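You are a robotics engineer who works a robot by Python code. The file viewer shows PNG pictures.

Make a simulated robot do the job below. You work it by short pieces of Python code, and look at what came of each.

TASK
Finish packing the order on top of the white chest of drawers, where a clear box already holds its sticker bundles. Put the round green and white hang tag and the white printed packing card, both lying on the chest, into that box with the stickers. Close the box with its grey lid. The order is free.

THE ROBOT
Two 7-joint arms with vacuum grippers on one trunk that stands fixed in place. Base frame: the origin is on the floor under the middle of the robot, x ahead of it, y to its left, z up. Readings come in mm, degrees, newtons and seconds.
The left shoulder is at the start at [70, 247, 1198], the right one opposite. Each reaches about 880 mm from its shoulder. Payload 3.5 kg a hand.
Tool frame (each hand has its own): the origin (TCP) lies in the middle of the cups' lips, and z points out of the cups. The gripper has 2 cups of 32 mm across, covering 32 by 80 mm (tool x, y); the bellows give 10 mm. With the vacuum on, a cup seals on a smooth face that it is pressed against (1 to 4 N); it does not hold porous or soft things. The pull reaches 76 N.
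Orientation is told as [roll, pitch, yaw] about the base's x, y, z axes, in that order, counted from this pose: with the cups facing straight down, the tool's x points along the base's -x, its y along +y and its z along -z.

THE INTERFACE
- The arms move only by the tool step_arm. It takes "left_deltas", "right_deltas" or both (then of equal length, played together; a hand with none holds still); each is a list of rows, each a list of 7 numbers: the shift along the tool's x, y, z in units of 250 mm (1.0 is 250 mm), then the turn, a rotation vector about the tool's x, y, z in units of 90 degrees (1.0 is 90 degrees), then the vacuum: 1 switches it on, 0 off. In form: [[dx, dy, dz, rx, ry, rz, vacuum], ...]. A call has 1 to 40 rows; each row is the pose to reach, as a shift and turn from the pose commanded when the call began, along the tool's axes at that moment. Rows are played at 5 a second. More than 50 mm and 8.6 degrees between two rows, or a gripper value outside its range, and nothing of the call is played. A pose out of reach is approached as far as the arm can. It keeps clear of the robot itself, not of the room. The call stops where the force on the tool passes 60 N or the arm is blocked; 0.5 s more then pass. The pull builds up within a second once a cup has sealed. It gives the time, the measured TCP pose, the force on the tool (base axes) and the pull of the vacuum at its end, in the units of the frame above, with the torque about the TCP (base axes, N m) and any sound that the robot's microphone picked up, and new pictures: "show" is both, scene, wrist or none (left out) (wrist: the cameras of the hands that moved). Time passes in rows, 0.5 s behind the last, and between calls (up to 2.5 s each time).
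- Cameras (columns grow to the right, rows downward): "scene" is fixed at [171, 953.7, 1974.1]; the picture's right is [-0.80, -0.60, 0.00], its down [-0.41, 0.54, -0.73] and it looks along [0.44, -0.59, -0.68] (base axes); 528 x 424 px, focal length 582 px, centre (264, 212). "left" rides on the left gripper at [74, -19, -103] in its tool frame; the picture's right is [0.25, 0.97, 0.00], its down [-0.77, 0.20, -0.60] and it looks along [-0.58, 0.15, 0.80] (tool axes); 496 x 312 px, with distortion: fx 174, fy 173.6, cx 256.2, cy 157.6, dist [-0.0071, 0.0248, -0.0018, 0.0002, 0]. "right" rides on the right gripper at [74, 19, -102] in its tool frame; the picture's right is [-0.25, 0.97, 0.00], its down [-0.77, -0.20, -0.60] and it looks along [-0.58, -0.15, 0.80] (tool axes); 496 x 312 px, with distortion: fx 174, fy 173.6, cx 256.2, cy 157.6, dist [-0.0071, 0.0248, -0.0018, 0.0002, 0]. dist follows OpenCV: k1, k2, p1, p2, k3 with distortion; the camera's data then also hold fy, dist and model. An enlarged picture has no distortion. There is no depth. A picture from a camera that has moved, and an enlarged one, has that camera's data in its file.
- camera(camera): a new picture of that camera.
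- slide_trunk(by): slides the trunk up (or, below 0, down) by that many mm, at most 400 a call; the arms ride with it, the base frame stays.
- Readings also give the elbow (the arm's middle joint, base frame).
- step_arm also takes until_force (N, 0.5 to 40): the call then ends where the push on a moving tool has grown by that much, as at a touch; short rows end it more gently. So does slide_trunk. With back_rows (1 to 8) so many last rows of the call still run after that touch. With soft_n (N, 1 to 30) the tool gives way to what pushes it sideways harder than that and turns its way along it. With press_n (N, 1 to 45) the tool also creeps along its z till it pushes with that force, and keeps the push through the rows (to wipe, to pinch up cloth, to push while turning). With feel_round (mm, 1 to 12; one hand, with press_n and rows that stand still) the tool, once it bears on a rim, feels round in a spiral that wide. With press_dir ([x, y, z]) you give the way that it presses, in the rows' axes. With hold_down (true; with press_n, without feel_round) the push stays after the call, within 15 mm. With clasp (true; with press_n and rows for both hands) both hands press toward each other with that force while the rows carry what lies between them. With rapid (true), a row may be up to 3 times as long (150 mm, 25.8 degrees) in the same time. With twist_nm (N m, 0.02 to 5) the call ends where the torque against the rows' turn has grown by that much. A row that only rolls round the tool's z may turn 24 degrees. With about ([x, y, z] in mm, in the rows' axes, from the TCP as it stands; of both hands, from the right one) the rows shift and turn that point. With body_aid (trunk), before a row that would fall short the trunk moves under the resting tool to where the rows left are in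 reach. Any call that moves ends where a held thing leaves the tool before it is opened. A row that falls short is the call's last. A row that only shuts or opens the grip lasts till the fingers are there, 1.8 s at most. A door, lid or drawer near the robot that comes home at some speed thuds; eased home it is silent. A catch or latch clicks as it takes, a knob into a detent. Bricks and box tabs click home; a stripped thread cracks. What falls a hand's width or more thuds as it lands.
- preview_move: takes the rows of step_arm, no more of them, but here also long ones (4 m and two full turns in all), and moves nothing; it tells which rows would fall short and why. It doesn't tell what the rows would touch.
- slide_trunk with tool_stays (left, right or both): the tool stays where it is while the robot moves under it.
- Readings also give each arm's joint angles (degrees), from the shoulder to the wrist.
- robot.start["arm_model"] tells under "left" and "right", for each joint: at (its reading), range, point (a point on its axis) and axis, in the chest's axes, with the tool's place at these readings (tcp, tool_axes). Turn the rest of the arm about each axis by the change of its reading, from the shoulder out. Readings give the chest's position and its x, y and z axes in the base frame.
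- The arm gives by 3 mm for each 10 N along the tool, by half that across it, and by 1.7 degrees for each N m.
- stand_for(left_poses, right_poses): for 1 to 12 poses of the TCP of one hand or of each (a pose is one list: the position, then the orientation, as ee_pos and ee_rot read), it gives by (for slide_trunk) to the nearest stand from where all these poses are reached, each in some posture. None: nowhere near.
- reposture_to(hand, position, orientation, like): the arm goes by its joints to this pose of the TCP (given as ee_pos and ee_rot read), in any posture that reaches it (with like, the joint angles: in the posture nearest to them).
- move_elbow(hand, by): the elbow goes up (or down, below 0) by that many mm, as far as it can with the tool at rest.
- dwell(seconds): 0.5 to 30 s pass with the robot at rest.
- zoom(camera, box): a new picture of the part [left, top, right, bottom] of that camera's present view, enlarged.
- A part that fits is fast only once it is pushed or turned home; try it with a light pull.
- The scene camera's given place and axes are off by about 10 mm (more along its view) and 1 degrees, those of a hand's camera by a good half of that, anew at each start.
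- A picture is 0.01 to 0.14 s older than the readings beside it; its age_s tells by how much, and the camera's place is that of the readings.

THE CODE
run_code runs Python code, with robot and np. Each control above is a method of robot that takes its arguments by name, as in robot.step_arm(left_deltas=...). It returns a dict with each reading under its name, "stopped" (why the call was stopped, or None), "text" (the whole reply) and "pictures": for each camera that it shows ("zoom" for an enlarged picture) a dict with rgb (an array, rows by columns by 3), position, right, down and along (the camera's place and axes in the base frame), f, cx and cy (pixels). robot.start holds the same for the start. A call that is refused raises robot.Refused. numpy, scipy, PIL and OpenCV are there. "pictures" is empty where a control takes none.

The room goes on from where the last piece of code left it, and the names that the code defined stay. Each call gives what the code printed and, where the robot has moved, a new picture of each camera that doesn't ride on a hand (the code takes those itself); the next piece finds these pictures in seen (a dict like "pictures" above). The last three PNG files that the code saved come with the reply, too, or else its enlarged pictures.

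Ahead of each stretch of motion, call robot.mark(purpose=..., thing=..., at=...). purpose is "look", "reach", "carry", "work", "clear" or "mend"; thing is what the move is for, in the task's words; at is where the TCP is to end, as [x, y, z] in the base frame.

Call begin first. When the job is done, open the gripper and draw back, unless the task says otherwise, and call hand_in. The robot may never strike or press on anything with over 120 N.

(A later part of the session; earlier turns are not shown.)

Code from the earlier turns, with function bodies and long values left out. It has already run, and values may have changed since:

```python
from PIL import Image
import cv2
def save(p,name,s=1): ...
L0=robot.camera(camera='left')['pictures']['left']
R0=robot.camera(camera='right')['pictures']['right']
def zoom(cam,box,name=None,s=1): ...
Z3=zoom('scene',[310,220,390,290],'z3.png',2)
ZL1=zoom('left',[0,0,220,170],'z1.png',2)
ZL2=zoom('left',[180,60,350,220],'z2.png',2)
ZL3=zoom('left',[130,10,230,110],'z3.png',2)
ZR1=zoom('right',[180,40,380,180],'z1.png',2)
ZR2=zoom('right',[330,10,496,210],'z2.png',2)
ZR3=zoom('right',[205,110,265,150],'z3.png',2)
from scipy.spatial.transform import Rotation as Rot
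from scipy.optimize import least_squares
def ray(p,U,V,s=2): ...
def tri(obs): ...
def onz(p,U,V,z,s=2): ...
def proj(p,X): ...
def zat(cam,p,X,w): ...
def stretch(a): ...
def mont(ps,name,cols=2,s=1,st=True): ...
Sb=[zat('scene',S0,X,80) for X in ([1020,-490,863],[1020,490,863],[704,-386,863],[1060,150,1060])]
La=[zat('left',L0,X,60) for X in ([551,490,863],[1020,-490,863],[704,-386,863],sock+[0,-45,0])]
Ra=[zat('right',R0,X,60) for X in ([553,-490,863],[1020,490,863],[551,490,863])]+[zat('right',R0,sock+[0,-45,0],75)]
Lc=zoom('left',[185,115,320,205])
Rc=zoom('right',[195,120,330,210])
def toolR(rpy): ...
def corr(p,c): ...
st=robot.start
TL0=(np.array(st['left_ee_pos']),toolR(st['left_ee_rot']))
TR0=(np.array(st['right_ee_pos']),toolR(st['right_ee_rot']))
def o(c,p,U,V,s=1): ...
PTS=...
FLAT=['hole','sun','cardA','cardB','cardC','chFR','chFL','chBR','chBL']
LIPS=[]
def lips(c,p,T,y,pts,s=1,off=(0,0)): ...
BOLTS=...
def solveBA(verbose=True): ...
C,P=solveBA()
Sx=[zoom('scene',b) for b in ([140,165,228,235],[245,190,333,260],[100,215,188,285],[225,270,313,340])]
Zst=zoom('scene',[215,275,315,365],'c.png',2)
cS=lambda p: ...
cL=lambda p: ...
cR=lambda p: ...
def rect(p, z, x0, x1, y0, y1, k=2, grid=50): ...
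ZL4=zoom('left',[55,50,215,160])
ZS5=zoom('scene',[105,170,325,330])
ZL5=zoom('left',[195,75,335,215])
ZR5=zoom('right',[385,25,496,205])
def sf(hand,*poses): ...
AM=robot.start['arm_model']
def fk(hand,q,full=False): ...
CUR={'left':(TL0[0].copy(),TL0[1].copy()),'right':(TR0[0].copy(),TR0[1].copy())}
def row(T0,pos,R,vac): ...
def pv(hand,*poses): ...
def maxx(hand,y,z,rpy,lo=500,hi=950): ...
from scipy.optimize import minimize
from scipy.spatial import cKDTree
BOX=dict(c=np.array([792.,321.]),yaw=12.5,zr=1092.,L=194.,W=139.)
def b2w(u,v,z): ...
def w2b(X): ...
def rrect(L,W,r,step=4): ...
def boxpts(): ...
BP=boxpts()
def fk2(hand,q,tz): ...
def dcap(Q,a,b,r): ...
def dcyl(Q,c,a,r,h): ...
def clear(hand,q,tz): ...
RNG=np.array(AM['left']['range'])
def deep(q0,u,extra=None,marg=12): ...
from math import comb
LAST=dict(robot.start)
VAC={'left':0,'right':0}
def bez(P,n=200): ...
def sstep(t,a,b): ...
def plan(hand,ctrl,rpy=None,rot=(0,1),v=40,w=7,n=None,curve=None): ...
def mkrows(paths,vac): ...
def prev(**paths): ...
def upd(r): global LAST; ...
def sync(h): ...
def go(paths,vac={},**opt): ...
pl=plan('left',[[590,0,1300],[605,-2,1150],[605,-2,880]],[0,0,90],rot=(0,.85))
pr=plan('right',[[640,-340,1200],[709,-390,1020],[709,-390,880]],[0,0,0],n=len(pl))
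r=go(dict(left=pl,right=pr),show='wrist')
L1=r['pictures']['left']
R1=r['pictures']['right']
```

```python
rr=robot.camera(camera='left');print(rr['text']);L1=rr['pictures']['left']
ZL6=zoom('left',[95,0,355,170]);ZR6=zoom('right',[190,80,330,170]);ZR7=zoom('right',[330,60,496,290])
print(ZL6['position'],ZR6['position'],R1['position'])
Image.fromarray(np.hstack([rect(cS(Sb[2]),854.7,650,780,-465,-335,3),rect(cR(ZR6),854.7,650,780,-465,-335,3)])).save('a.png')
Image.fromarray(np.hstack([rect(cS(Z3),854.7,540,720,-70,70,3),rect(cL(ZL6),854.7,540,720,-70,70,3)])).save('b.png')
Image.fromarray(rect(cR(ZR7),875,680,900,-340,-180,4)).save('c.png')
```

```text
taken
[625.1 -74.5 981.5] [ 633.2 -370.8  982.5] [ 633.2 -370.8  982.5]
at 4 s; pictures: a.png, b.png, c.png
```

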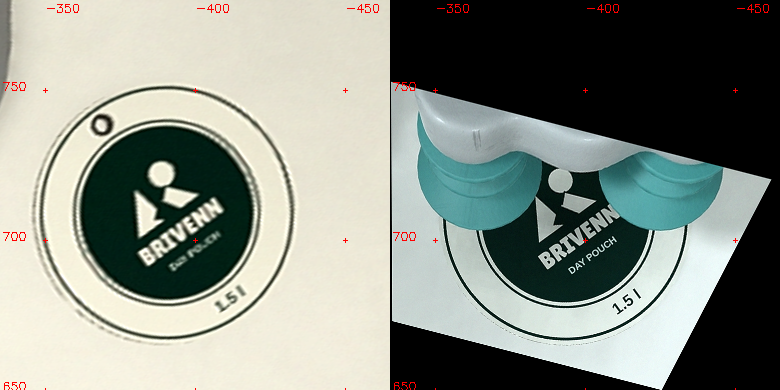

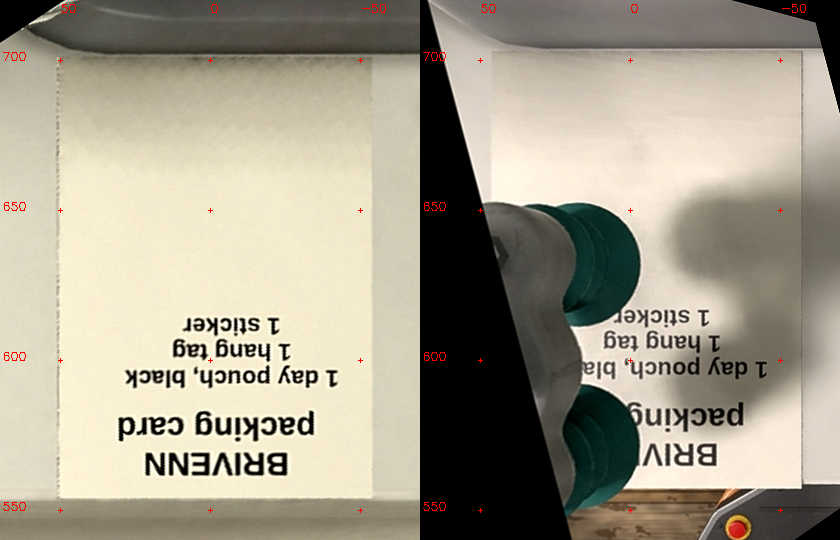

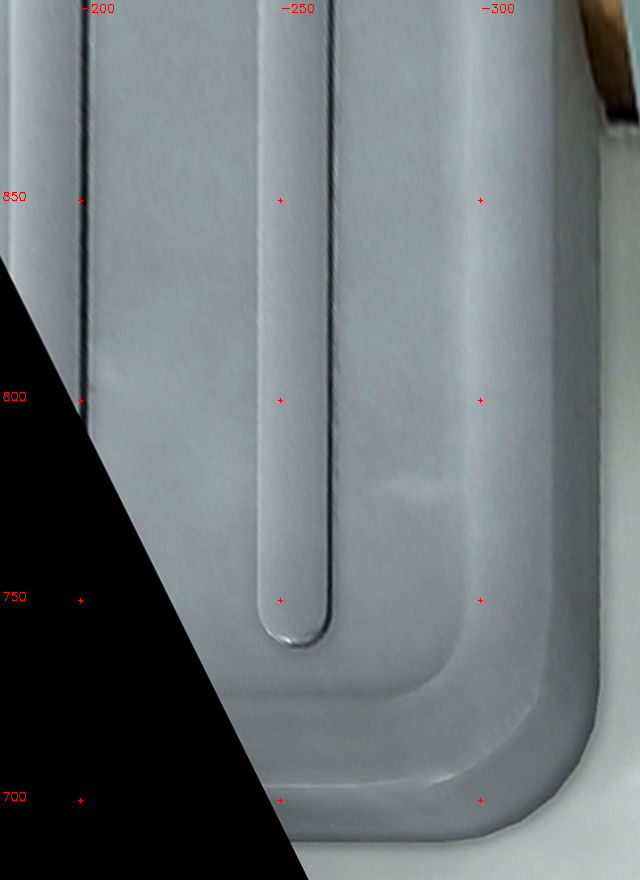

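```python
def line(h,pts,R=None):
    R=CUR[h][1] if R is None else R
    return [(np.array(p,float),R) for p in pts]
zs=[873,868,863,859,856,853,850,847,845]
pl=line('left',[[607,-3.5,z] for z in zs],toolR([0,0,90]))
pr=line('right',[[709.5,-393,z] for z in zs],toolR([0,0,0]))
r=go(dict(left=pl,right=pr),vac=dict(left=[0,0,0,1],right=[0,0,0,1]),until_force=3.5)
```

```text
time_s: 7.0
left_ee_pos: [607.5, -3.4, 850.8]
left_ee_rot: [-0.2, -0.2, 90.0]
left_wrist_force: [-1.0, -0.4, 0.4]
left_torque: [0.0, 0.01, 0.0]
left_pull: 15.1
left_joint angles: [96.2, -10.3, 50.0, 54.9, 57.9, -27.3, 71.0]
left_elbow: [418.5, 159.4, 1218.8]
right_ee_pos: [710.0, -392.5, 850.6]
right_ee_rot: [0.0, 0.0, 0.1]
right_wrist_force: [-0.5, 0.3, 0.6]
right_torque: [0.0, 0.0, 0.0]
right_pull: 7.5
right_joint angles: [92.6, 13.7, 11.5, 33.4, 22.7, -57.1, -32.6]
right_elbow: [418.7, -328.3, 1183.4]
left joints allow a turn about the tool's z of: [170.0, -120.0]
right joints allow a turn about the tool's z of: [220.0, -200.0]
trunk travel left (down, up): [-695.0, 145.0]
chest position: [0.3, 0.3, 1199.7]
chest axes: [[1.0, 0.0, 0.0], [0.0, 1.0, 0.0], [0.0, 0.0, 1.0]]
stopped in row 9 (right hand): the force on the tool changed by as much as was asked; the commanded pose now lies on the row's line, as far along as the tool got
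synced left
synced right
at 7 s; pictures: scene
```

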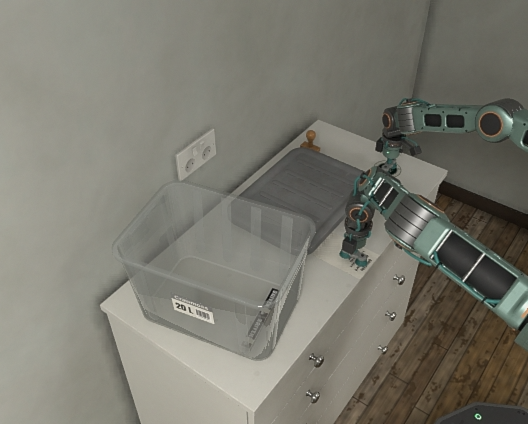

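```python
BOX['zr']=1090.;BP=boxpts()
def ik(hand,pos,R,tz,q0,fix=None):
    rng=np.array(AM[hand]['range'])
    def f(q):
        X,A,p,ax=fk2(hand,q,tz);r=np.r_[X-pos,Rot.from_matrix(A@R.T).as_rotvec()*200]
        return np.r_[r,(q[fix[0]]-fix[1])] if fix else np.r_[r,(q-q0)*0.003]
    s=least_squares(f,np.clip(q0,rng[:,0]+.1,rng[:,1]-.1),bounds=(rng[:,0],rng[:,1]));return s.x,np.linalg.norm(s.fun[:6])
print(fk2('left',LAST['left_joint angles'],LAST['chest position'][2])[0],LAST['left_ee_pos'])
print(fk2('right',LAST['right_joint angles'],LAST['chest position'][2])[0],LAST['right_ee_pos'])
for tz in (1200,1230,1260,1290):
  for u,pitch in ((-70,0),(-55,0),(-55,-5)):
    R=Rot.from_euler('y',pitch,degrees=True).as_matrix()@toolR([0,0,102.5]);pos=b2w(u,25,900.)
    out=[];q=np.array([95,8,0,38,0,-55,90.])
    for j3 in (0,15,30,45,60,75,90):
        q,e=ik('left',pos,R,tz,q,(2,j3));out.append('%d:e%.0f j5 %.0f c%.0f%s'%(j3,q[3],q[4],clear('left',q,tz).min(),'' if e<1 else ' X'))
    print(tz,u,pitch,' | '.join(out))
```

```text
[608.64  -3.09 851.61] [607.5, -3.4, 850.8]
[ 709.87 -392.66  850.9 ] [710.0, -392.5, 850.6]
1200 -70 0 0:e45 j5 3 c7 | 15:e40 j5 30 c6 | 30:e23 j5 56 c11 X | 45:e22 j5 65 c18 X | 60:e20 j5 73 c29 X | 75:e16 j5 79 c26 X | 90:e12 j5 82 c26 X
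1200 -55 0 0:e36 j5 2 c6 | 15:e20 j5 38 c0 | 30:e22 j5 49 c8 X | 45:e22 j5 60 c16 X | 60:e20 j5 69 c26 X | 75:e16 j5 76 c29 X | 90:e12 j5 79 c28 X
1200 -55 -5 0:e46 j5 2 c7 | 15:e42 j5 26 c5 | 30:e29 j5 49 c11 | 45:e20 j5 62 c20 X | 60:e18 j5 70 c27 X | 75:e15 j5 75 c31 X | 90:e12 j5 78 c31 X
1230 -70 0 0:e42 j5 2 c8 | 15:e36 j5 29 c6 | 30:e22 j5 52 c9 X | 45:e21 j5 62 c17 X | 60:e19 j5 70 c28 X | 75:e16 j5 75 c24 X | 90:e12 j5 79 c24 X
1230 -55 0 0:e31 j5 1 c6 | 15:e18 j5 34 c2 X | 30:e20 j5 45 c7 X | 45:e21 j5 56 c14 X | 60:e19 j5 66 c25 X | 75:e16 j5 73 c27 X | 90:e12 j5 76 c26 X
1230 -55 -5 0:e42 j5 1 c8 | 15:e39 j5 24 c6 | 30:e21 j5 50 c10 | 45:e19 j5 59 c18 X | 60:e18 j5 66 c28 X | 75:e15 j5 71 c29 X | 90:e12 j5 74 c29 X
1260 -70 0 0:e37 j5 1 c8 | 15:e31 j5 28 c6 | 30:e20 j5 48 c6 X | 45:e20 j5 58 c14 X | 60:e18 j5 66 c25 X | 75:e16 j5 72 c21 X | 90:e12 j5 75 c21 X
1260 -55 0 0:e23 j5 -1 c3 | 15:e15 j5 28 c-0 X | 30:e18 j5 41 c5 X | 45:e19 j5 52 c12 X | 60:e18 j5 62 c23 X | 75:e16 j5 69 c24 X | 90:e12 j5 73 c23 X
1260 -55 -5 0:e38 j5 -0 c8 | 15:e34 j5 23 c6 | 30:e18 j5 46 c7 X | 45:e18 j5 55 c14 X | 60:e17 j5 62 c25 X | 75:e15 j5 68 c26 X | 90:e12 j5 71 c25 X
1290 -70 0 0:e30 j5 -1 c6 | 15:e20 j5 29 c1 | 30:e18 j5 43 c3 X | 45:e19 j5 53 c10 X | 60:e18 j5 62 c21 X | 75:e15 j5 68 c17 X | 90:e12 j5 72 c17 X
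1290 -55 0 0:e11 j5 -3 c-4 X | 15:e13 j5 21 c-2 X | 30:e16 j5 36 c2 X | 45:e18 j5 47 c8 X | 60:e17 j5 58 c19 X | 75:e15 j5 65 c20 X | 90:e12 j5 70 c19 X
1290 -55 -5 0:e32 j5 -2 c6 | 15:e27 j5 22 c3 | 30:e16 j5 41 c3 X | 45:e17 j5 50 c10 X | 60:e16 j5 58 c21 X | 75:e15 j5 64 c21 X | 90:e12 j5 68 c21 X
at 7 s; pictures: none, as the robot has not moved
```

```python
def leanR(deg,yaw=102.5,about=8):
    a=np.radians(about);return Rot.from_rotvec(np.radians(-deg)*np.array([-np.sin(a),np.cos(a),0])).as_matrix()@toolR([0,0,yaw])
for tz in (1200,1250):
  for u,le in ((-70,10),(-70,15),(-55,10),(-55,15),(-45,15),(-45,20),(-30,20)):
    R=leanR(le);out=[];q=np.array([95,8,0,38,0,-55,90.])
    for j3 in (0,20,35,50,65,80):
        best=None
        for z in range(960,855,-10):
            q,e=ik('left',b2w(u,25,float(z)),R,tz,q,(2,j3));c=clear('left',q,tz).min()
            if e<1 and c>=10: best=(z,q[3],q[4])
            else: break
        out.append('%d: '%j3+('z%d e%.0f j5 %.0f'%best if best else '-'))
    print(tz,u,le,' | '.join(out))
```

```text
1200 -70 10 0: z920 e61 j5 4 | 20: z920 e58 j5 30 | 35: z920 e53 j5 46 | 50: z900 e46 j5 58 | 65: z890 e39 j5 66 | 80: z880 e32 j5 72
1200 -70 15 0: z930 e67 j5 4 | 20: z930 e65 j5 28 | 35: z930 e62 j5 43 | 50: z940 e58 j5 55 | 65: z950 e54 j5 66 | 80: z950 e50 j5 73
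1200 -55 10 0: z920 e55 j5 3 | 20: z920 e51 j5 30 | 35: z910 e44 j5 47 | 50: z890 e34 j5 59 | 65: z880 e16 j5 69 | 80: -
1200 -55 15 0: z930 e62 j5 4 | 20: z930 e59 j5 28 | 35: z920 e55 j5 42 | 50: z910 e50 j5 54 | 65: z890 e43 j5 61 | 80: z880 e38 j5 67
1200 -45 15 0: z920 e57 j5 3 | 20: z920 e55 j5 27 | 35: z920 e50 j5 43 | 50: z900 e43 j5 54 | 65: z890 e36 j5 62 | 80: z880 e28 j5 67
1200 -45 20 0: z940 e64 j5 4 | 20: z930 e62 j5 25 | 35: z930 e59 j5 39 | 50: z920 e55 j5 50 | 65: z910 e50 j5 58 | 80: z900 e46 j5 64
1200 -30 20 0: z930 e58 j5 3 | 20: z930 e56 j5 25 | 35: z920 e51 j5 39 | 50: z910 e46 j5 50 | 65: z900 e41 j5 58 | 80: z890 e35 j5 63
1250 -70 10 0: z920 e57 j5 3 | 20: z920 e55 j5 27 | 35: z910 e49 j5 42 | 50: z900 e42 j5 54 | 65: z880 e31 j5 62 | 80: z870 e17 j5 67
1250 -70 15 0: z930 e64 j5 3 | 20: z930 e62 j5 25 | 35: z930 e59 j5 39 | 50: z940 e56 j5 52 | 65: z950 e53 j5 62 | 80: z950 e49 j5 69
1250 -55 10 0: z910 e50 j5 2 | 20: z920 e47 j5 28 | 35: z910 e40 j5 44 | 50: z890 e24 j5 57 | 65: z930 e16 j5 69 | 80: -
1250 -55 15 0: z930 e58 j5 3 | 20: z930 e56 j5 25 | 35: z920 e51 j5 39 | 50: z910 e46 j5 50 | 65: z890 e38 j5 57 | 80: z880 e31 j5 62
1250 -45 15 0: z920 e53 j5 2 | 20: z920 e51 j5 25 | 35: z920 e46 j5 40 | 50: z900 e38 j5 50 | 65: z880 e26 j5 58 | 80: z880 e12 j5 63
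1250 -45 20 0: z930 e60 j5 2 | 20: z930 e58 j5 23 | 35: z930 e56 j5 36 | 50: z920 e51 j5 46 | 65: z900 e45 j5 53 | 80: z900 e42 j5 59
1250 -30 20 0: z920 e53 j5 2 | 20: z930 e52 j5 23 | 35: z920 e47 j5 36 | 50: z910 e42 j5 46 | 65: z900 e35 j5 53 | 80: z890 e28 j5 58
at 7 s; pictures: none, as the robot has not moved
```

```python
top=b2w(-55,25,1135.)
pl=plan('left',[[600,-3,1000],[590,-5,1200],[620,20,1230],[690,250,1190],top],leanR(11),rot=(.3,1),v=32)
pr=plan('right',[[705,-392,930],[610,-400,930],[600,-200,915],[612,-15,940],[612,-15,868]],[0,0,0],n=len(pl))
prev(left=pl,right=pr)
for (p,R),(p2,_) in zip(pl,pr):
    g=np.array([p+R@[a,b,0] for a in np.linspace(-53,53,8) for b in np.linspace(-96,52,10)])
    print(p,p2,cKDTree(BP).query(g)[0].min().round())
```

```text
{'left': 24, 'right': 24} every row is in reach
[607.24  -3.39 855.9 ] [ 709.68 -392.48  854.31] 133.0
[606.48  -3.36 871.2 ] [ 707.66 -392.4   865.3 ] 132.0
[605.26  -3.29 896.71] [ 700.5  -391.24  882.39] 130.0
[603.95  -3.09 927.32] [ 686.78 -385.29  898.78] 128.0
[602.9   -2.58 957.94] [ 671.68 -372.78  909.26] 125.0
[602.22  -1.53 988.56] [ 658.59 -355.74  915.25] 122.0
[ 602.05    0.37 1019.14] [ 648.02 -336.36  918.67] 117.0
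[ 602.61    3.57 1049.6 ] [ 639.55 -315.77  920.65] 103.0
[ 604.16    8.78 1079.75] [ 632.72 -294.51  921.77] 90.0
[ 607.16   17.07 1109.07] [ 627.19 -272.86  922.34] 83.0
[ 612.16   29.91 1136.37] [ 622.71 -250.95  922.51] 83.0
[ 619.59   48.61 1159.34] [ 619.1  -228.88  922.37] 86.0
[ 629.13   72.69 1175.52] [ 616.23 -206.71  921.94] 91.0
[ 639.76   99.88 1184.62] [ 613.99 -184.47  921.23] 95.0
[ 650.71  128.24 1188.2 ] [ 612.31 -162.2   920.2 ] 96.0
[ 661.65  156.84 1187.93] [ 611.12 -139.92  918.76] 93.0
[ 672.5   185.34 1184.9 ] [ 610.38 -117.66  916.81] 88.0
[ 683.25  213.56 1179.77] [610.04 -95.46 914.13] 82.0
[ 693.98  241.43 1172.94] [610.08 -73.43 910.33] 76.0
[ 704.75  268.85 1164.51] [610.47 -51.81 904.67] 74.0
[ 715.68  295.64 1154.42] [611.16 -31.53 895.41] 74.0
[ 725.06  317.18 1144.45] [611.79 -18.57 882.31] 76.0
[ 730.9   329.53 1137.52] [611.99 -15.21 871.72] 63.0
[ 732.89  333.5  1135.  ] [612. -15. 868.] 59.0
at 7 s; pictures: scene
```

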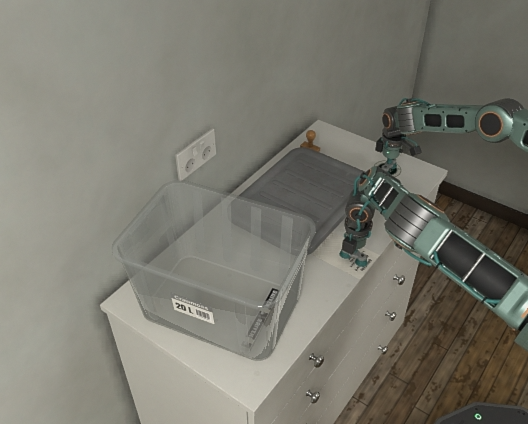

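```python
robot.mark(purpose='carry',thing='packing card to the box (left hand), hang tag to within the left hand\'s reach (right hand)',at=[733,333,890])
r=go(dict(left=pl,right=pr),show='wrist')
L2=robot.camera(camera='left')['pictures']['left'];R2=r['pictures']['right']
save(L2,'a.png',2);save(R2,'b.png',2)
```

```text
time_s: 12.2
left_ee_pos: [732.7, 333.0, 1135.3]
left_ee_rot: [-10.7, 1.0, 102.5]
left_wrist_force: [-0.3, 0.0, -0.2]
left_torque: [-0.02, 0.0, 0.0]
left_pull: 14.7
left_joint angles: [120.3, 9.0, 21.0, 40.0, 53.9, -59.7, 51.5]
left_elbow: [390.3, 290.7, 1351.6]
right_ee_pos: [612.0, -14.7, 867.4]
right_ee_rot: [0.0, 0.0, 0.1]
right_wrist_force: [-0.6, 0.1, 0.2]
right_torque: [0.01, 0.0, -0.02]
right_pull: 8.4
right_joint angles: [105.2, -11.7, 33.5, 64.3, 37.4, -36.4, -3.7]
right_elbow: [410.2, -158.8, 1262.5]
left joints allow a turn about the tool's z of: [330.0, -140.0]
right joints allow a turn about the tool's z of: [210.0, -120.0]
trunk travel left (down, up): [-695.0, 145.0]
chest position: [0.5, 0.3, 1200.0]
chest axes: [[1.0, 0.0, -0.0001], [0.0, 1.0, 0.0], [0.0001, 0.0, 1.0]]
at 12 s; pictures: scene, a.png, b.png
```

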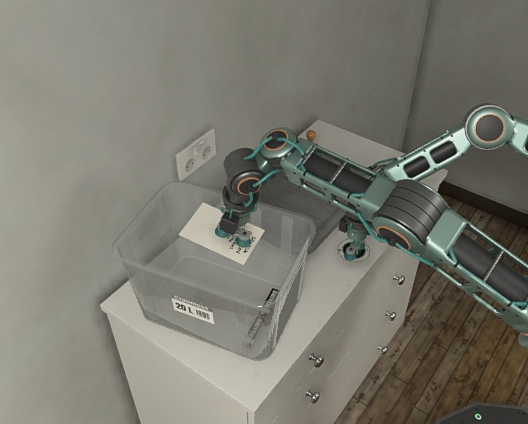

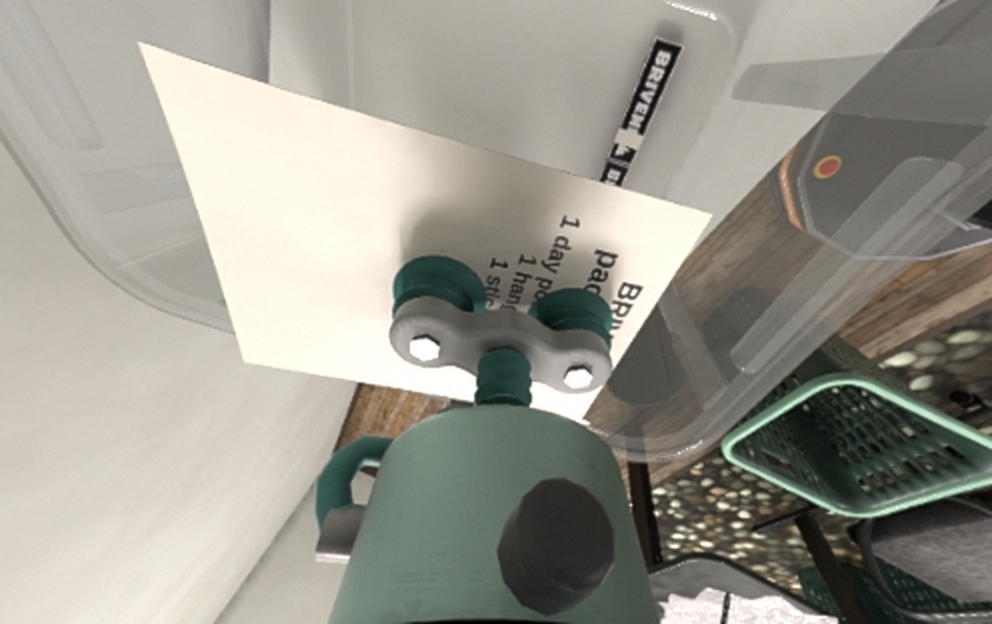

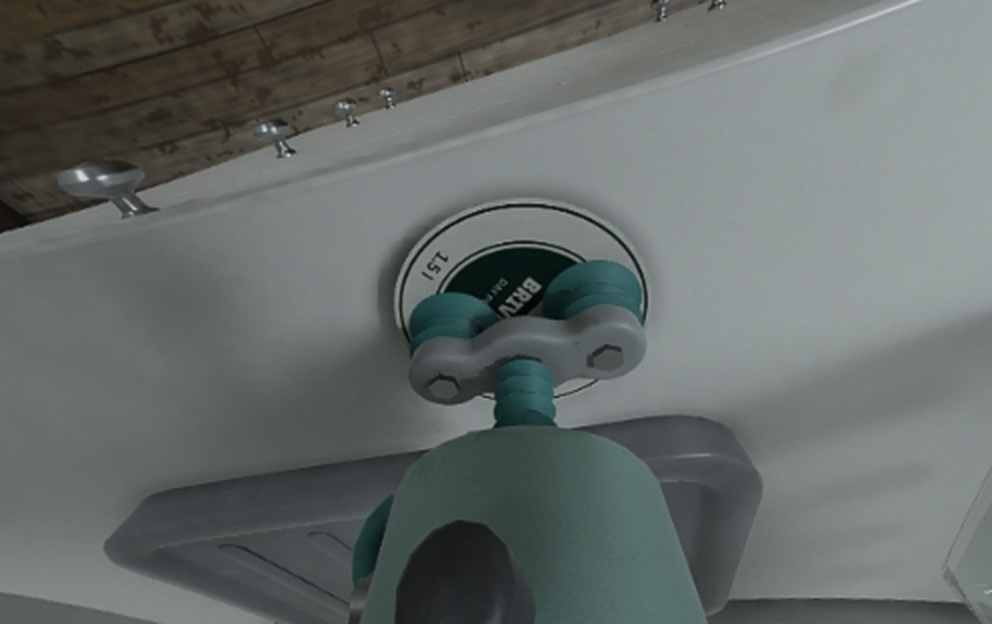

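```python
T=lambda h:(np.array(LAST[h+'_ee_pos'],float),toolR(LAST[h+'_ee_rot']))
TL2=T('left');TR2=T('right')
S2a=zoom('scene',[175,195,270,271]);S2b=zoom('scene',[313,210,393,274])
L2a=zoom('left',[0,15,240,190]);L2b=zoom('left',[260,70,496,240]);L2c=zoom('left',[280,0,400,110])
R2a=zoom('right',[40,230,200,312]);R2b=zoom('right',[300,195,496,312])
mont([S2a,S2b],'a.png');mont([L2a,L2b],'b.png',cols=1,s=2);mont([L2c,R2a,R2b],'c.png')
```

```text
at 12 s; pictures: a.png, b.png, c.png
```

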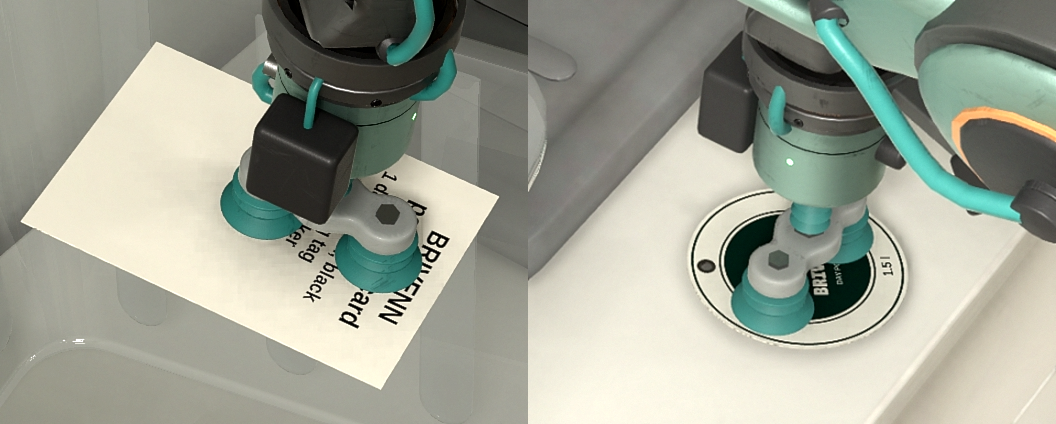

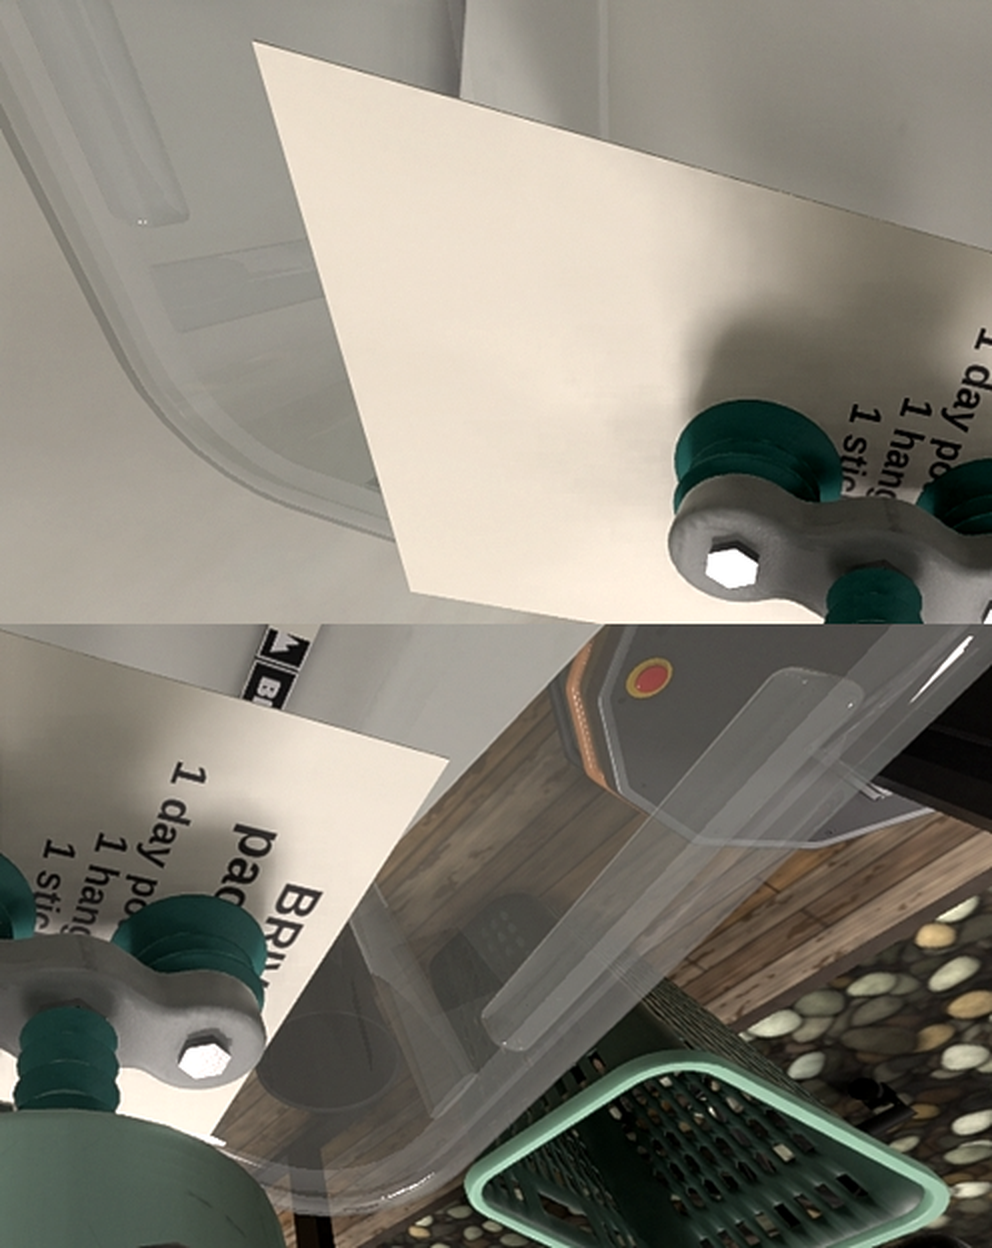

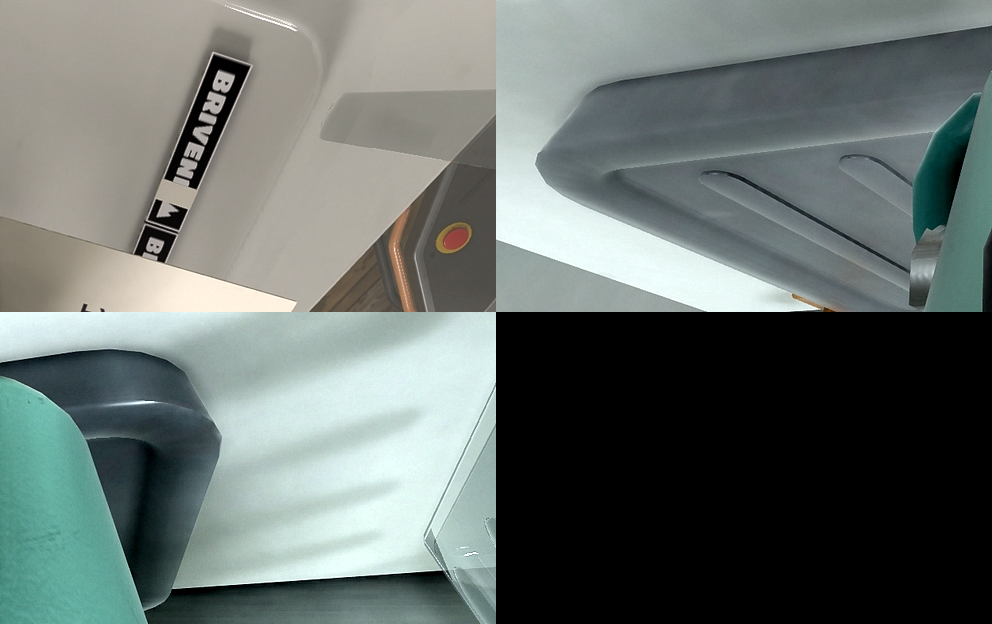

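```python
TL1=(np.array([605.7,-1.5,876.7]),toolR([.1,.1,89.9]));TR1=(np.array([707.0,-390.7,879.2]),toolR([0,0,.1]))
for p,t in ((L0,TL0),(ZL6,TL1),(L2,TL2),(r['pictures']['left'],TL2),(L2a,TL2),(R0,TR0),(ZR6,TR1),(R2,TR2),(R2a,TR2)):
    print(t[1].T@(p['position']-t[0]),t[1].T@p['along']*100,t[1].T@p['right']*100)
print(fk2('left',[99.4,-8.5,52.0,58.5,59.4,-27.8,71.4],1199.8)[0],fk2('right',[97.9,14.3,11.8,39.1,25.1,-56.2,-33.8],1199.8)[0])
print(fk2('left',LAST['left_joint angles'],1200)[0],fk2('right',LAST['right_joint angles'],1200)[0])
mont([ZL6,ZR6],'a.png',cols=1,s=2)
```

```text
[  72.5  -18.8 -100.7] [-58.47  15.38  79.65] [25.38 96.73 -0.05]
[  73.15  -19.34 -104.71] [-58.44  15.44  79.68] [25.37 96.73 -0.14]
[  72.88  -18.22 -101.83] [-58.37  15.06  79.78] [25.13 96.79  0.12]
[  72.88  -18.22 -101.83] [-58.37  15.06  79.78] [25.13 96.79  0.12]
[  72.88  -18.22 -101.83] [-58.37  15.06  79.78] [25.13 96.79  0.12]
[  72.36   20.63 -103.3 ] [-58.48 -15.34  79.64] [-25.41  96.72  -0.03]
[  73.77   20.03 -103.3 ] [-58.32 -15.36  79.77] [-25.6   96.67  -0.1 ]
[  72.17   19.13 -102.8 ] [-58.35 -15.4   79.73] [-25.47  96.7    0.05]
[  72.17   19.13 -102.8 ] [-58.35 -15.4   79.73] [-25.47  96.7    0.05]
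[606.32  -0.42 878.63] [ 707.78 -391.37  881.25]
[ 732.78  332.88 1136.09] [612.9  -15.01 867.92]
at 12 s; pictures: a.png
```

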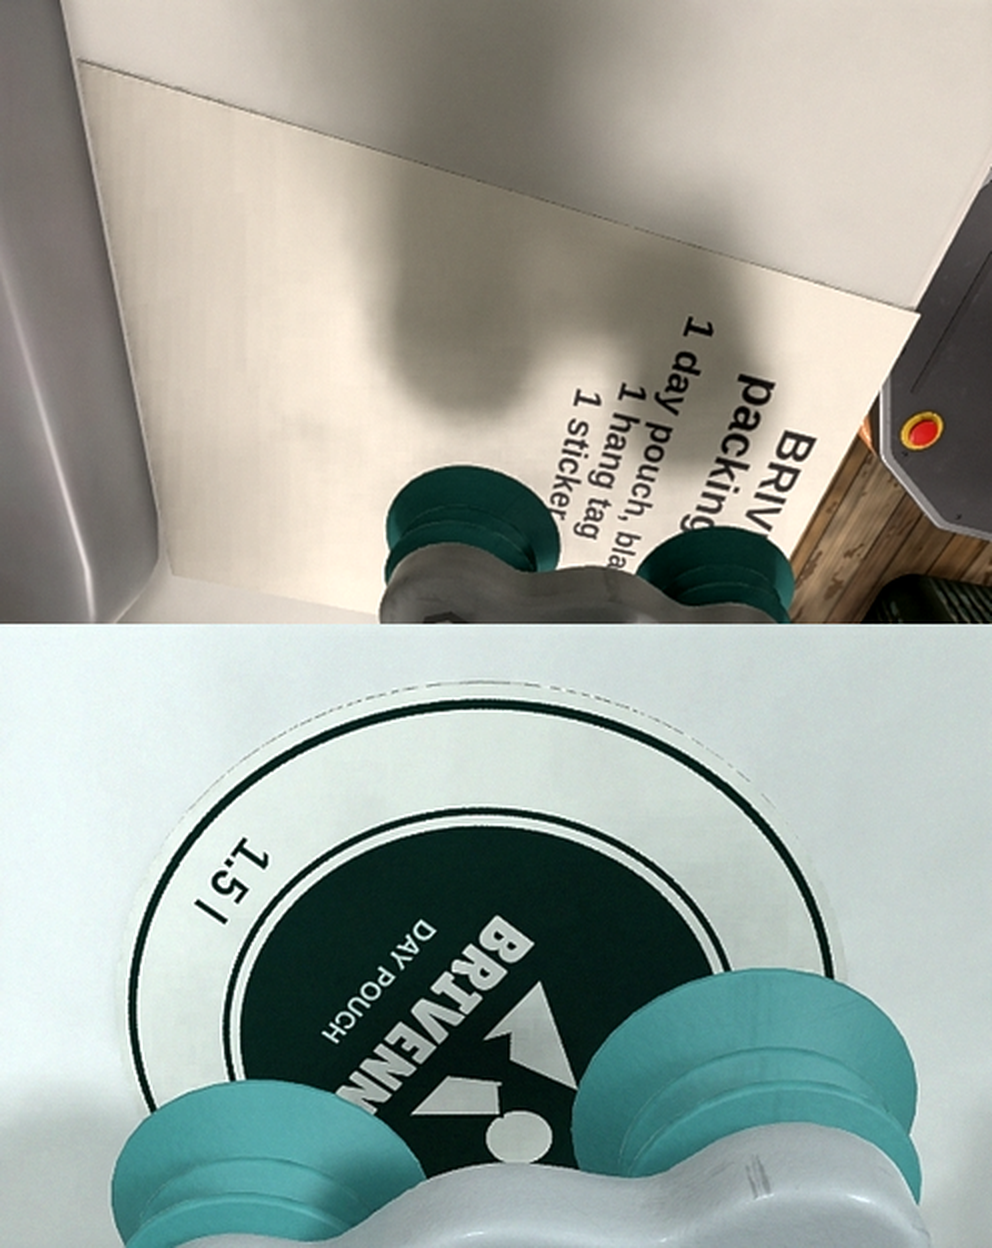

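```python
def orth(right,along):
    a=np.array(along)/np.linalg.norm(along);r_=np.array(right)-a*(a@right);r_/=np.linalg.norm(r_);return np.array([r_,np.cross(a,r_),a]).T
MNT={'left':(np.array([73.5,-19,-102.5]),orth([.253,.9675,0],[-.584,.153,.797])),'right':(np.array([73.5,19,-102.5]),orth([-.253,.9675,0],[-.584,-.153,.797]))}
STN={}
def station(name,hand,Tm,q,tz,pics):
    p=pics[0];Rc_=orth(p['right'],p['along'])@MNT[hand][1].T;X,A,_,_=fk2(hand,q,tz)
    R=Rot.from_matrix(np.array([Tm[1],Rc_,A])).mean().as_matrix()
    pos=(Tm[0]+(X-[.4,0,.5])+p['position']-R@MNT[hand][0])/3
    STN[name]=(hand,pos,R)
    for p in pics: p['stn']=name
def stn_now(name,hand,pics): station(name,hand,T(hand),LAST[hand+'_joint angles'],LAST['chest position'][2],pics)
station('L0','left',TL0,st['left_joint angles'],1200,[L0,ZL1,ZL2,ZL3,ZL4,ZL5,Lc]+La)
station('R0','right',TR0,st['right_joint angles'],1200,[R0,ZR1,ZR2,ZR3,ZR5,Rc]+Ra)
station('L1','left',TL1,[99.4,-8.5,52.0,58.5,59.4,-27.8,71.4],1200,[ZL6,L1])
station('R1','right',TR1,[97.9,14.3,11.8,39.1,25.1,-56.2,-33.8],1200,[ZR6,ZR7,R1])
stn_now('L2','left',[L2,L2a,L2b,L2c]);stn_now('R2','right',[R2,R2a,R2b])
nm=lambda t:t if isinstance(t,str) else ('L0' if t is TL0 else 'R0')
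LIPS=[(c,p,nm(t),y,u,v) for c,p,t,y,u,v in LIPS];BOLTS=[(c,p,nm(t),y,u,v) for c,p,t,y,u,v in BOLTS]
lips(0,S2a,'L2',-24,[(220,203),(232,228),(264,240),(290,232)]);lips(0,S2a,'L2',24,[(335,256),(348,281),(380,294),(410,283),(423,258)])
lips(0,S2b,'R2',24,[(731,302),(744,325),(774,335),(803,324),(814,302)],1,(528,0));lips(0,S2b,'R2',-24,[(874,236),(864,256)],1,(528,0))
BOLTS+=[(0,S2a,'L2',24,387.5,212),(0,S2b,'R2',24,778.5-528,259)]
PTS['cardA'].append(o(1,ZL6,921,313,2));PTS['cardC'].append(o(1,ZL6,172,575,2))
PTS['cardD']=[o(0,Z3,320,145,2),o(1,ZL6,79,62,2),o(2,ZR1,674,301,2)];FLAT.append('cardD')
PTS['sun'].append(o(2,ZR6,519,1138-624,2))
PTS['peak']=[o(2,ZR6,541,982-624,2),o(2,ZR3,503,282,2),o(0,Sb[2],259,661-424)];FLAT.append('peak')
PTS['hA']=[o(0,S2a,498.5,197),o(1,L2b,449,758-624,2)]
PTS['hD']=[o(0,S2a,155.5,41.5),o(1,L2a,253,41,2)]
PTS['hC']=[o(0,S2a,21,221.5),o(1,L2a,411,591,2)]
PTS['stk']=[o(0,Zst,596,119,2),o(1,L2c,213,52)]
PTS['stk2']=[o(0,Zst,453,378,2),o(1,L2c,144.5,222.5)]
def stpose(name,D):
    h,pos,R=STN[name];d=D.get(name,np.zeros(6));return h,pos+d[:3],cv2.Rodrigues(np.radians(d[3:]))[0]@R
def cam(p,C_=None,D_=None):
    C_=C if C_ is None else C_;D_=D if D_ is None else D_;q=dict(p)
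    if 'stn' in p:
        h,pos,R=stpose(p['stn'],D_);c=C_[1 if h=='left' else 2];A=R@MNT[h][1];P0=pos+R@MNT[h][0]
    else:
        assert abs(p['position'][2]-1974.1)<1;c=C_[0];A=orth(p['right'],p['along']);P0=p['position']
    q['position']=P0+A@c[:3];q['right'],q['down'],q['along']=(A@cv2.Rodrigues(np.radians(c[3:]))[0]).T;return q
D={}
def solveBA():
    names=list(PTS);sn=list(STN);k=21+6*len(sn)
    X0=np.concatenate([C.ravel(),[853,27,16],np.zeros(6*len(sn))]+[tri([(cam(p),u,v,1) for c,p,u,v in PTS[n]])[0] for n in names])
    def res(x):
        C_=x[:18].reshape(3,6);zt,hb,rl=x[18:21];D_=dict(zip(sn,x[21:k].reshape(-1,6)));P_=x[k:].reshape(-1,3);r=[];cache={}
        def cc(p):
            if id(p) not in cache: cache[id(p)]=cam(p,C_,D_)
            return cache[id(p)]
        r+=list(C_[0]/[9,9,18,.7,.7,.7])+list(C_[1]/[4,4,8,.4,.4,.4])+list(C_[2]/[4,4,8,.4,.4,.4])+[(rl-16)/0.3]
        for d in D_.values(): r+=list(d/[.7,.7,.7,.07,.07,.07])
        for n,X in zip(names,P_):
            for c,p,u,v in PTS[n]: r+=list((proj(cc(p),X)-[u,v])/(2.5 if n[:2]=='ch' else .8))
            if n in FLAT: r.append((X[2]-zt+(1 if n[:2]=='ch' else 0))/0.5)
        for c,p,t,y,u,v in LIPS:
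            _,pos,R=stpose(t,D_);oo,d=ray(cc(p),u,v,1);oo=R.T@(oo-pos);d=R.T@d
            X=oo-d*oo[2]/d[2];r.append((np.hypot(X[0],X[1]-y)-rl)/0.6)
        for c,p,t,y,u,v in BOLTS:
            _,pos,R=stpose(t,D_);r+=list((proj(cc(p),pos+R@[0,y,-hb])-[u,v])/1.2)
        return np.array(r)
    s=least_squares(res,X0,method='lm');sd=np.sqrt(np.diag(np.linalg.inv(s.jac.T@s.jac)))
    C_=s.x[:18].reshape(3,6);D_=dict(zip(sn,s.x[21:k].reshape(-1,6)));P_=dict(zip(names,s.x[k:].reshape(-1,3)))
    print(C_,s.x[18:21],'rms',np.sqrt(np.mean(s.fun**2)),'max',np.abs(s.fun).max(),np.abs(s.fun).argmax());print(D_)
    for i,n in enumerate(names): print(n,P_[n],sd[k+3*i:k+3+3*i])
    return C_,D_,P_
C,D,P=solveBA()
```

```text
[[-13.31  -6.06 -26.74  -0.17   0.14   0.55]
 [  2.05  -0.94   1.04  -0.53   0.05  -0.41]
 [ -2.92  -2.14   7.55  -0.05   0.04  -0.28]] [850.73  26.95  16.37] rms 0.5559400446862421 max 3.0149613984951884 149
{'L0': array([ 0.39, -0.28, -0.05, -0.03, -0.04, -0.01]), 'R0': array([-0.34, -0.27, -0.1 , -0.01,  0.  ,  0.01]), 'L1': array([-0.08,  0.52, -0.1 ,  0.01,  0.  , -0.01]), 'R1': array([ 0.5 ,  0.32,  0.08,  0.  ,  0.  , -0.01]), 'L2': array([-0.22,  0.04, -0.08, -0.04,  0.03,  0.01]), 'R2': array([-0.31, -0.39,  0.21, -0.  ,  0.  , -0.01])}
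hole [ 741.31 -372.48  850.95] [0.76 0.73 0.79]
sun [ 724.87 -391.69  851.47] [0.75 0.64 0.74]
cardA [556.32 -55.58 850.76] [0.48 0.48 0.68]
cardB [555.88  49.14 850.82] [0.53 0.57 0.76]
cardC [703.47  49.2  850.58] [0.54 0.53 0.69]
chFR [ 556.5  -497.83  849.69] [1.08 1.3  0.83]
chFL [556.88 498.62 849.64] [0.98 0.9  0.8 ]
chBR [1033.6  -497.99  849.72] [1.63 1.62 0.84]
chBL [1033.53  498.99  849.74] [1.36 1.16 0.82]
s1 [1038.35  142.5  1051.23] [0.81 0.72 0.76]
s2 [1038.22  123.51 1051.22] [0.81 0.72 0.76]
s3 [1038.27   76.49 1051.19] [0.81 0.72 0.77]
s4 [1038.13   57.55 1051.36] [0.81 0.72 0.77]
cardD [702.87 -55.41 851.15] [0.56 0.49 0.73]
peak [ 705.15 -384.06  849.46] [0.7  0.61 0.77]
hA [ 694.67  272.19 1126.18] [0.53 0.59 0.73]
hD [ 836.36  304.33 1153.91] [0.68 0.61 0.74]
hC [ 813.4   406.67 1151.94] [0.68 0.66 0.73]
stk [715.43 214.45 865.73] [0.66 0.85 1.49]
stk2 [694.92 305.06 866.66] [0.67 0.75 1.35]
at 12 s; pictures: none, as the robot has not moved
```

```python
def rectb(ps,z,k=2.3,U=215,V=165,outline=True,frame=None):
    us=-U+(np.arange(int(2*U*k))+.5)/k;vs=V-(np.arange(int(2*V*k))+.5)/k
    VV,UU=np.meshgrid(vs,us,indexing='ij');W=(frame or b2w)(UU.ravel(),VV.ravel(),z)
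    out=np.zeros(UU.shape+(3,),np.uint8)
    for p in ps:
        q=cam(p);uv=proj(q,W).reshape(UU.shape+(2,)).astype(np.float32)-.5;H,W_=p['rgb'].shape[:2]
        m=(uv[...,0]>0)&(uv[...,0]<W_-1)&(uv[...,1]>0)&(uv[...,1]<H-1)&(((W-q['position'])@q['along']).reshape(UU.shape)>0)
        a=cv2.remap(stretch(p['rgb']),uv[...,0],uv[...,1],cv2.INTER_CUBIC);out[m]=a[m]
    if outline:
        for u,v in rrect(BOX['L'],BOX['W'],BOX.get('r',45),8): cv2.circle(out,(int((u+U)*k),int((V-v)*k)),1,(255,0,0),-1)
        cv2.drawMarker(out,(int(U*k),int(V*k)),(255,0,0),0,12)
    return out
BOX.update(c=np.array([794.,321.]),zr=1090.)
Image.fromarray(rectb([ZS5]+Sx,1090.)).save('a.png');Image.fromarray(rectb([L2,L2a,L2b],1090.)).save('b.png');Image.fromarray(rectb([ZL5],1090.)).save('c.png')
```

```text
at 12 s; pictures: a.png, b.png, c.png
```

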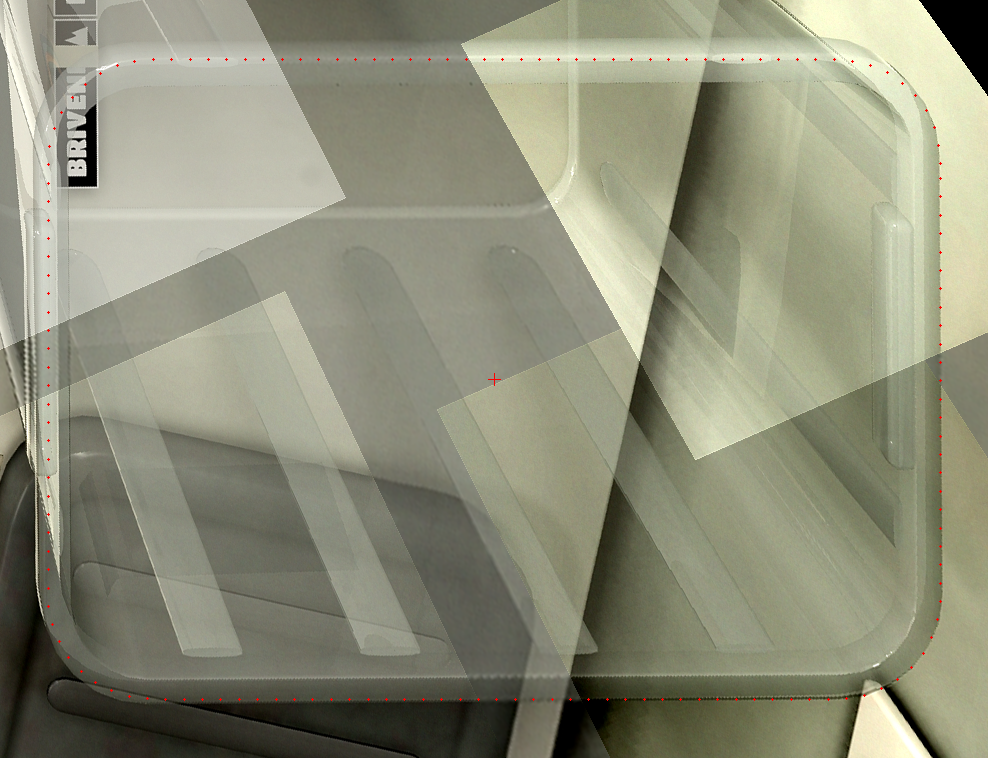

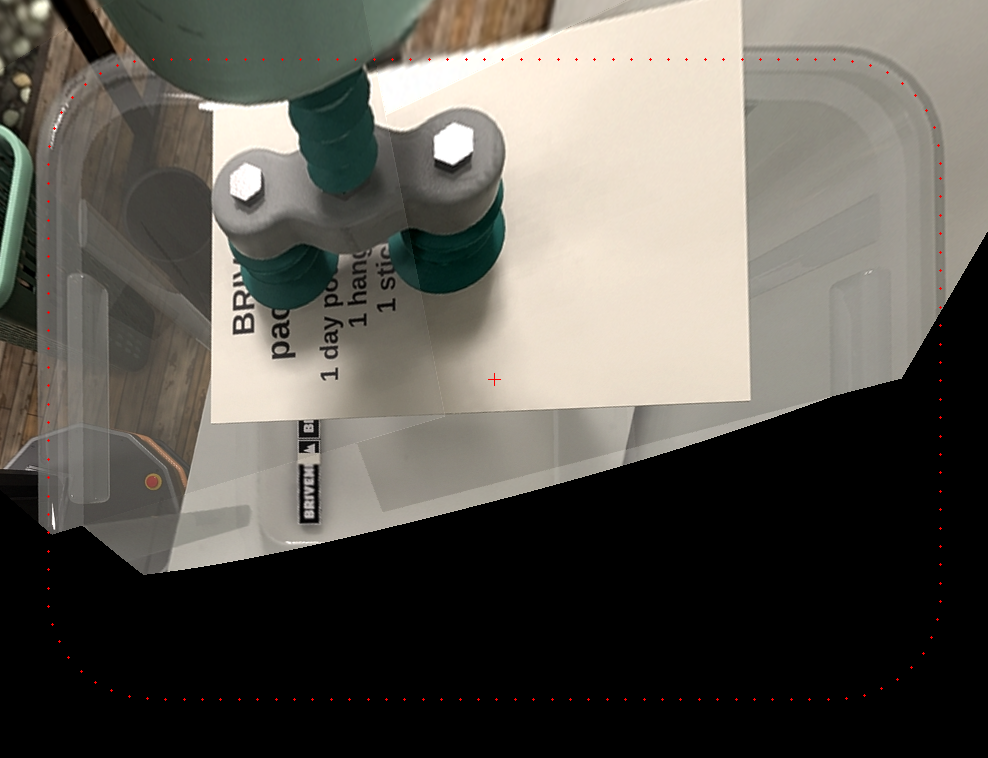

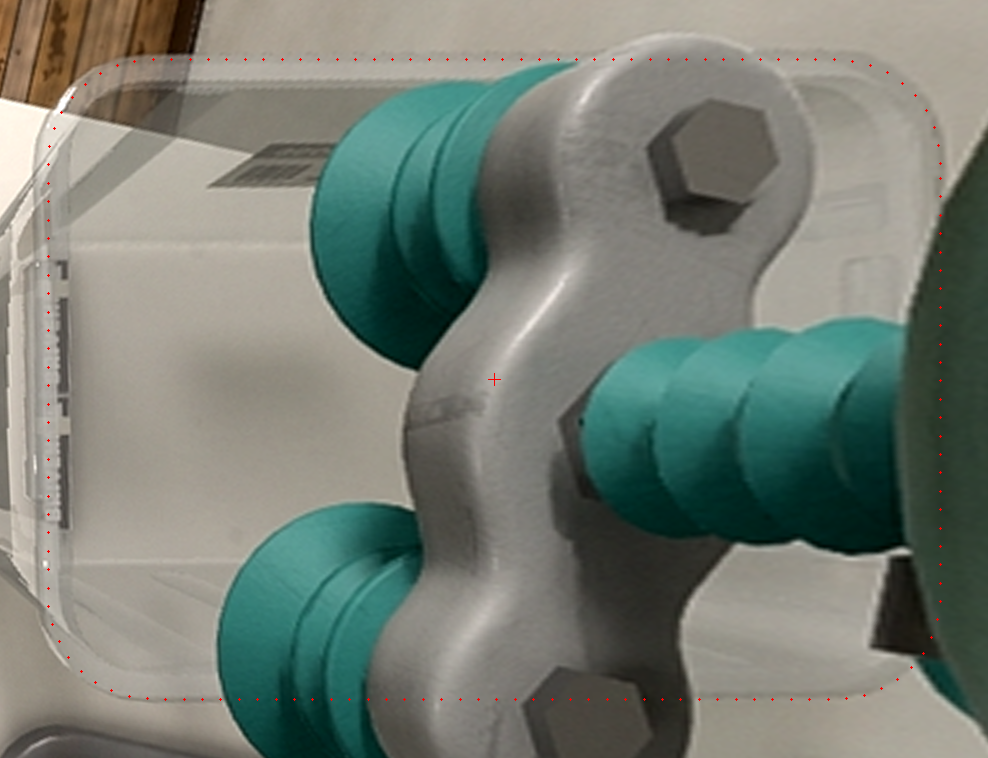

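```python
BOX.update(c=np.array([793.,320.8]),yaw=12.7,zr=1090.5,L=195.,W=140.);BP=boxpts()
pl=plan('left',[b2w(-52,22,950.)],leanR(12),v=30)
pr=plan('right',[[612,-15,851]],n=len(pl))
prev(left=pl,right=pr)
r=go(dict(left=pl,right=pr))
print(clear('left',LAST['left_joint angles'],LAST['chest position'][2]))
```

```text
{'left': 10, 'right': 10} every row is in reach
time_s: 14.5
left_ee_pos: [736.5, 332.5, 950.0]
left_ee_rot: [-11.8, 1.0, 102.4]
left_wrist_force: [-0.5, -0.3, -0.4]
left_torque: [0.0, 0.0, -0.05]
left_pull: 14.9
left_joint angles: [106.1, 16.2, 32.9, 48.9, 45.8, -35.8, 57.7]
left_elbow: [411.0, 329.1, 1268.0]
right_ee_pos: [612.5, -15.6, 850.6]
right_ee_rot: [0.0, 0.0, 0.1]
right_wrist_force: [0.0, -0.2, -0.5]
right_torque: [-0.02, 0.0, 0.01]
right_pull: 8.0
right_joint angles: [103.2, -12.1, 32.7, 63.0, 36.8, -35.7, -3.8]
right_elbow: [413.1, -155.0, 1253.6]
left joints allow a turn about the tool's z of: [350.0, -160.0]
right joints allow a turn about the tool's z of: [210.0, -120.0]
trunk travel left (down, up): [-695.0, 145.0]
chest position: [0.4, 0.3, 1199.9]
chest axes: [[1.0, 0.0, -0.0001], [0.0, 1.0, 0.0], [0.0001, 0.0, 1.0]]
[63.83 42.9  44.54 61.4  42.47 38.94]
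at 15 s; pictures: scene
```

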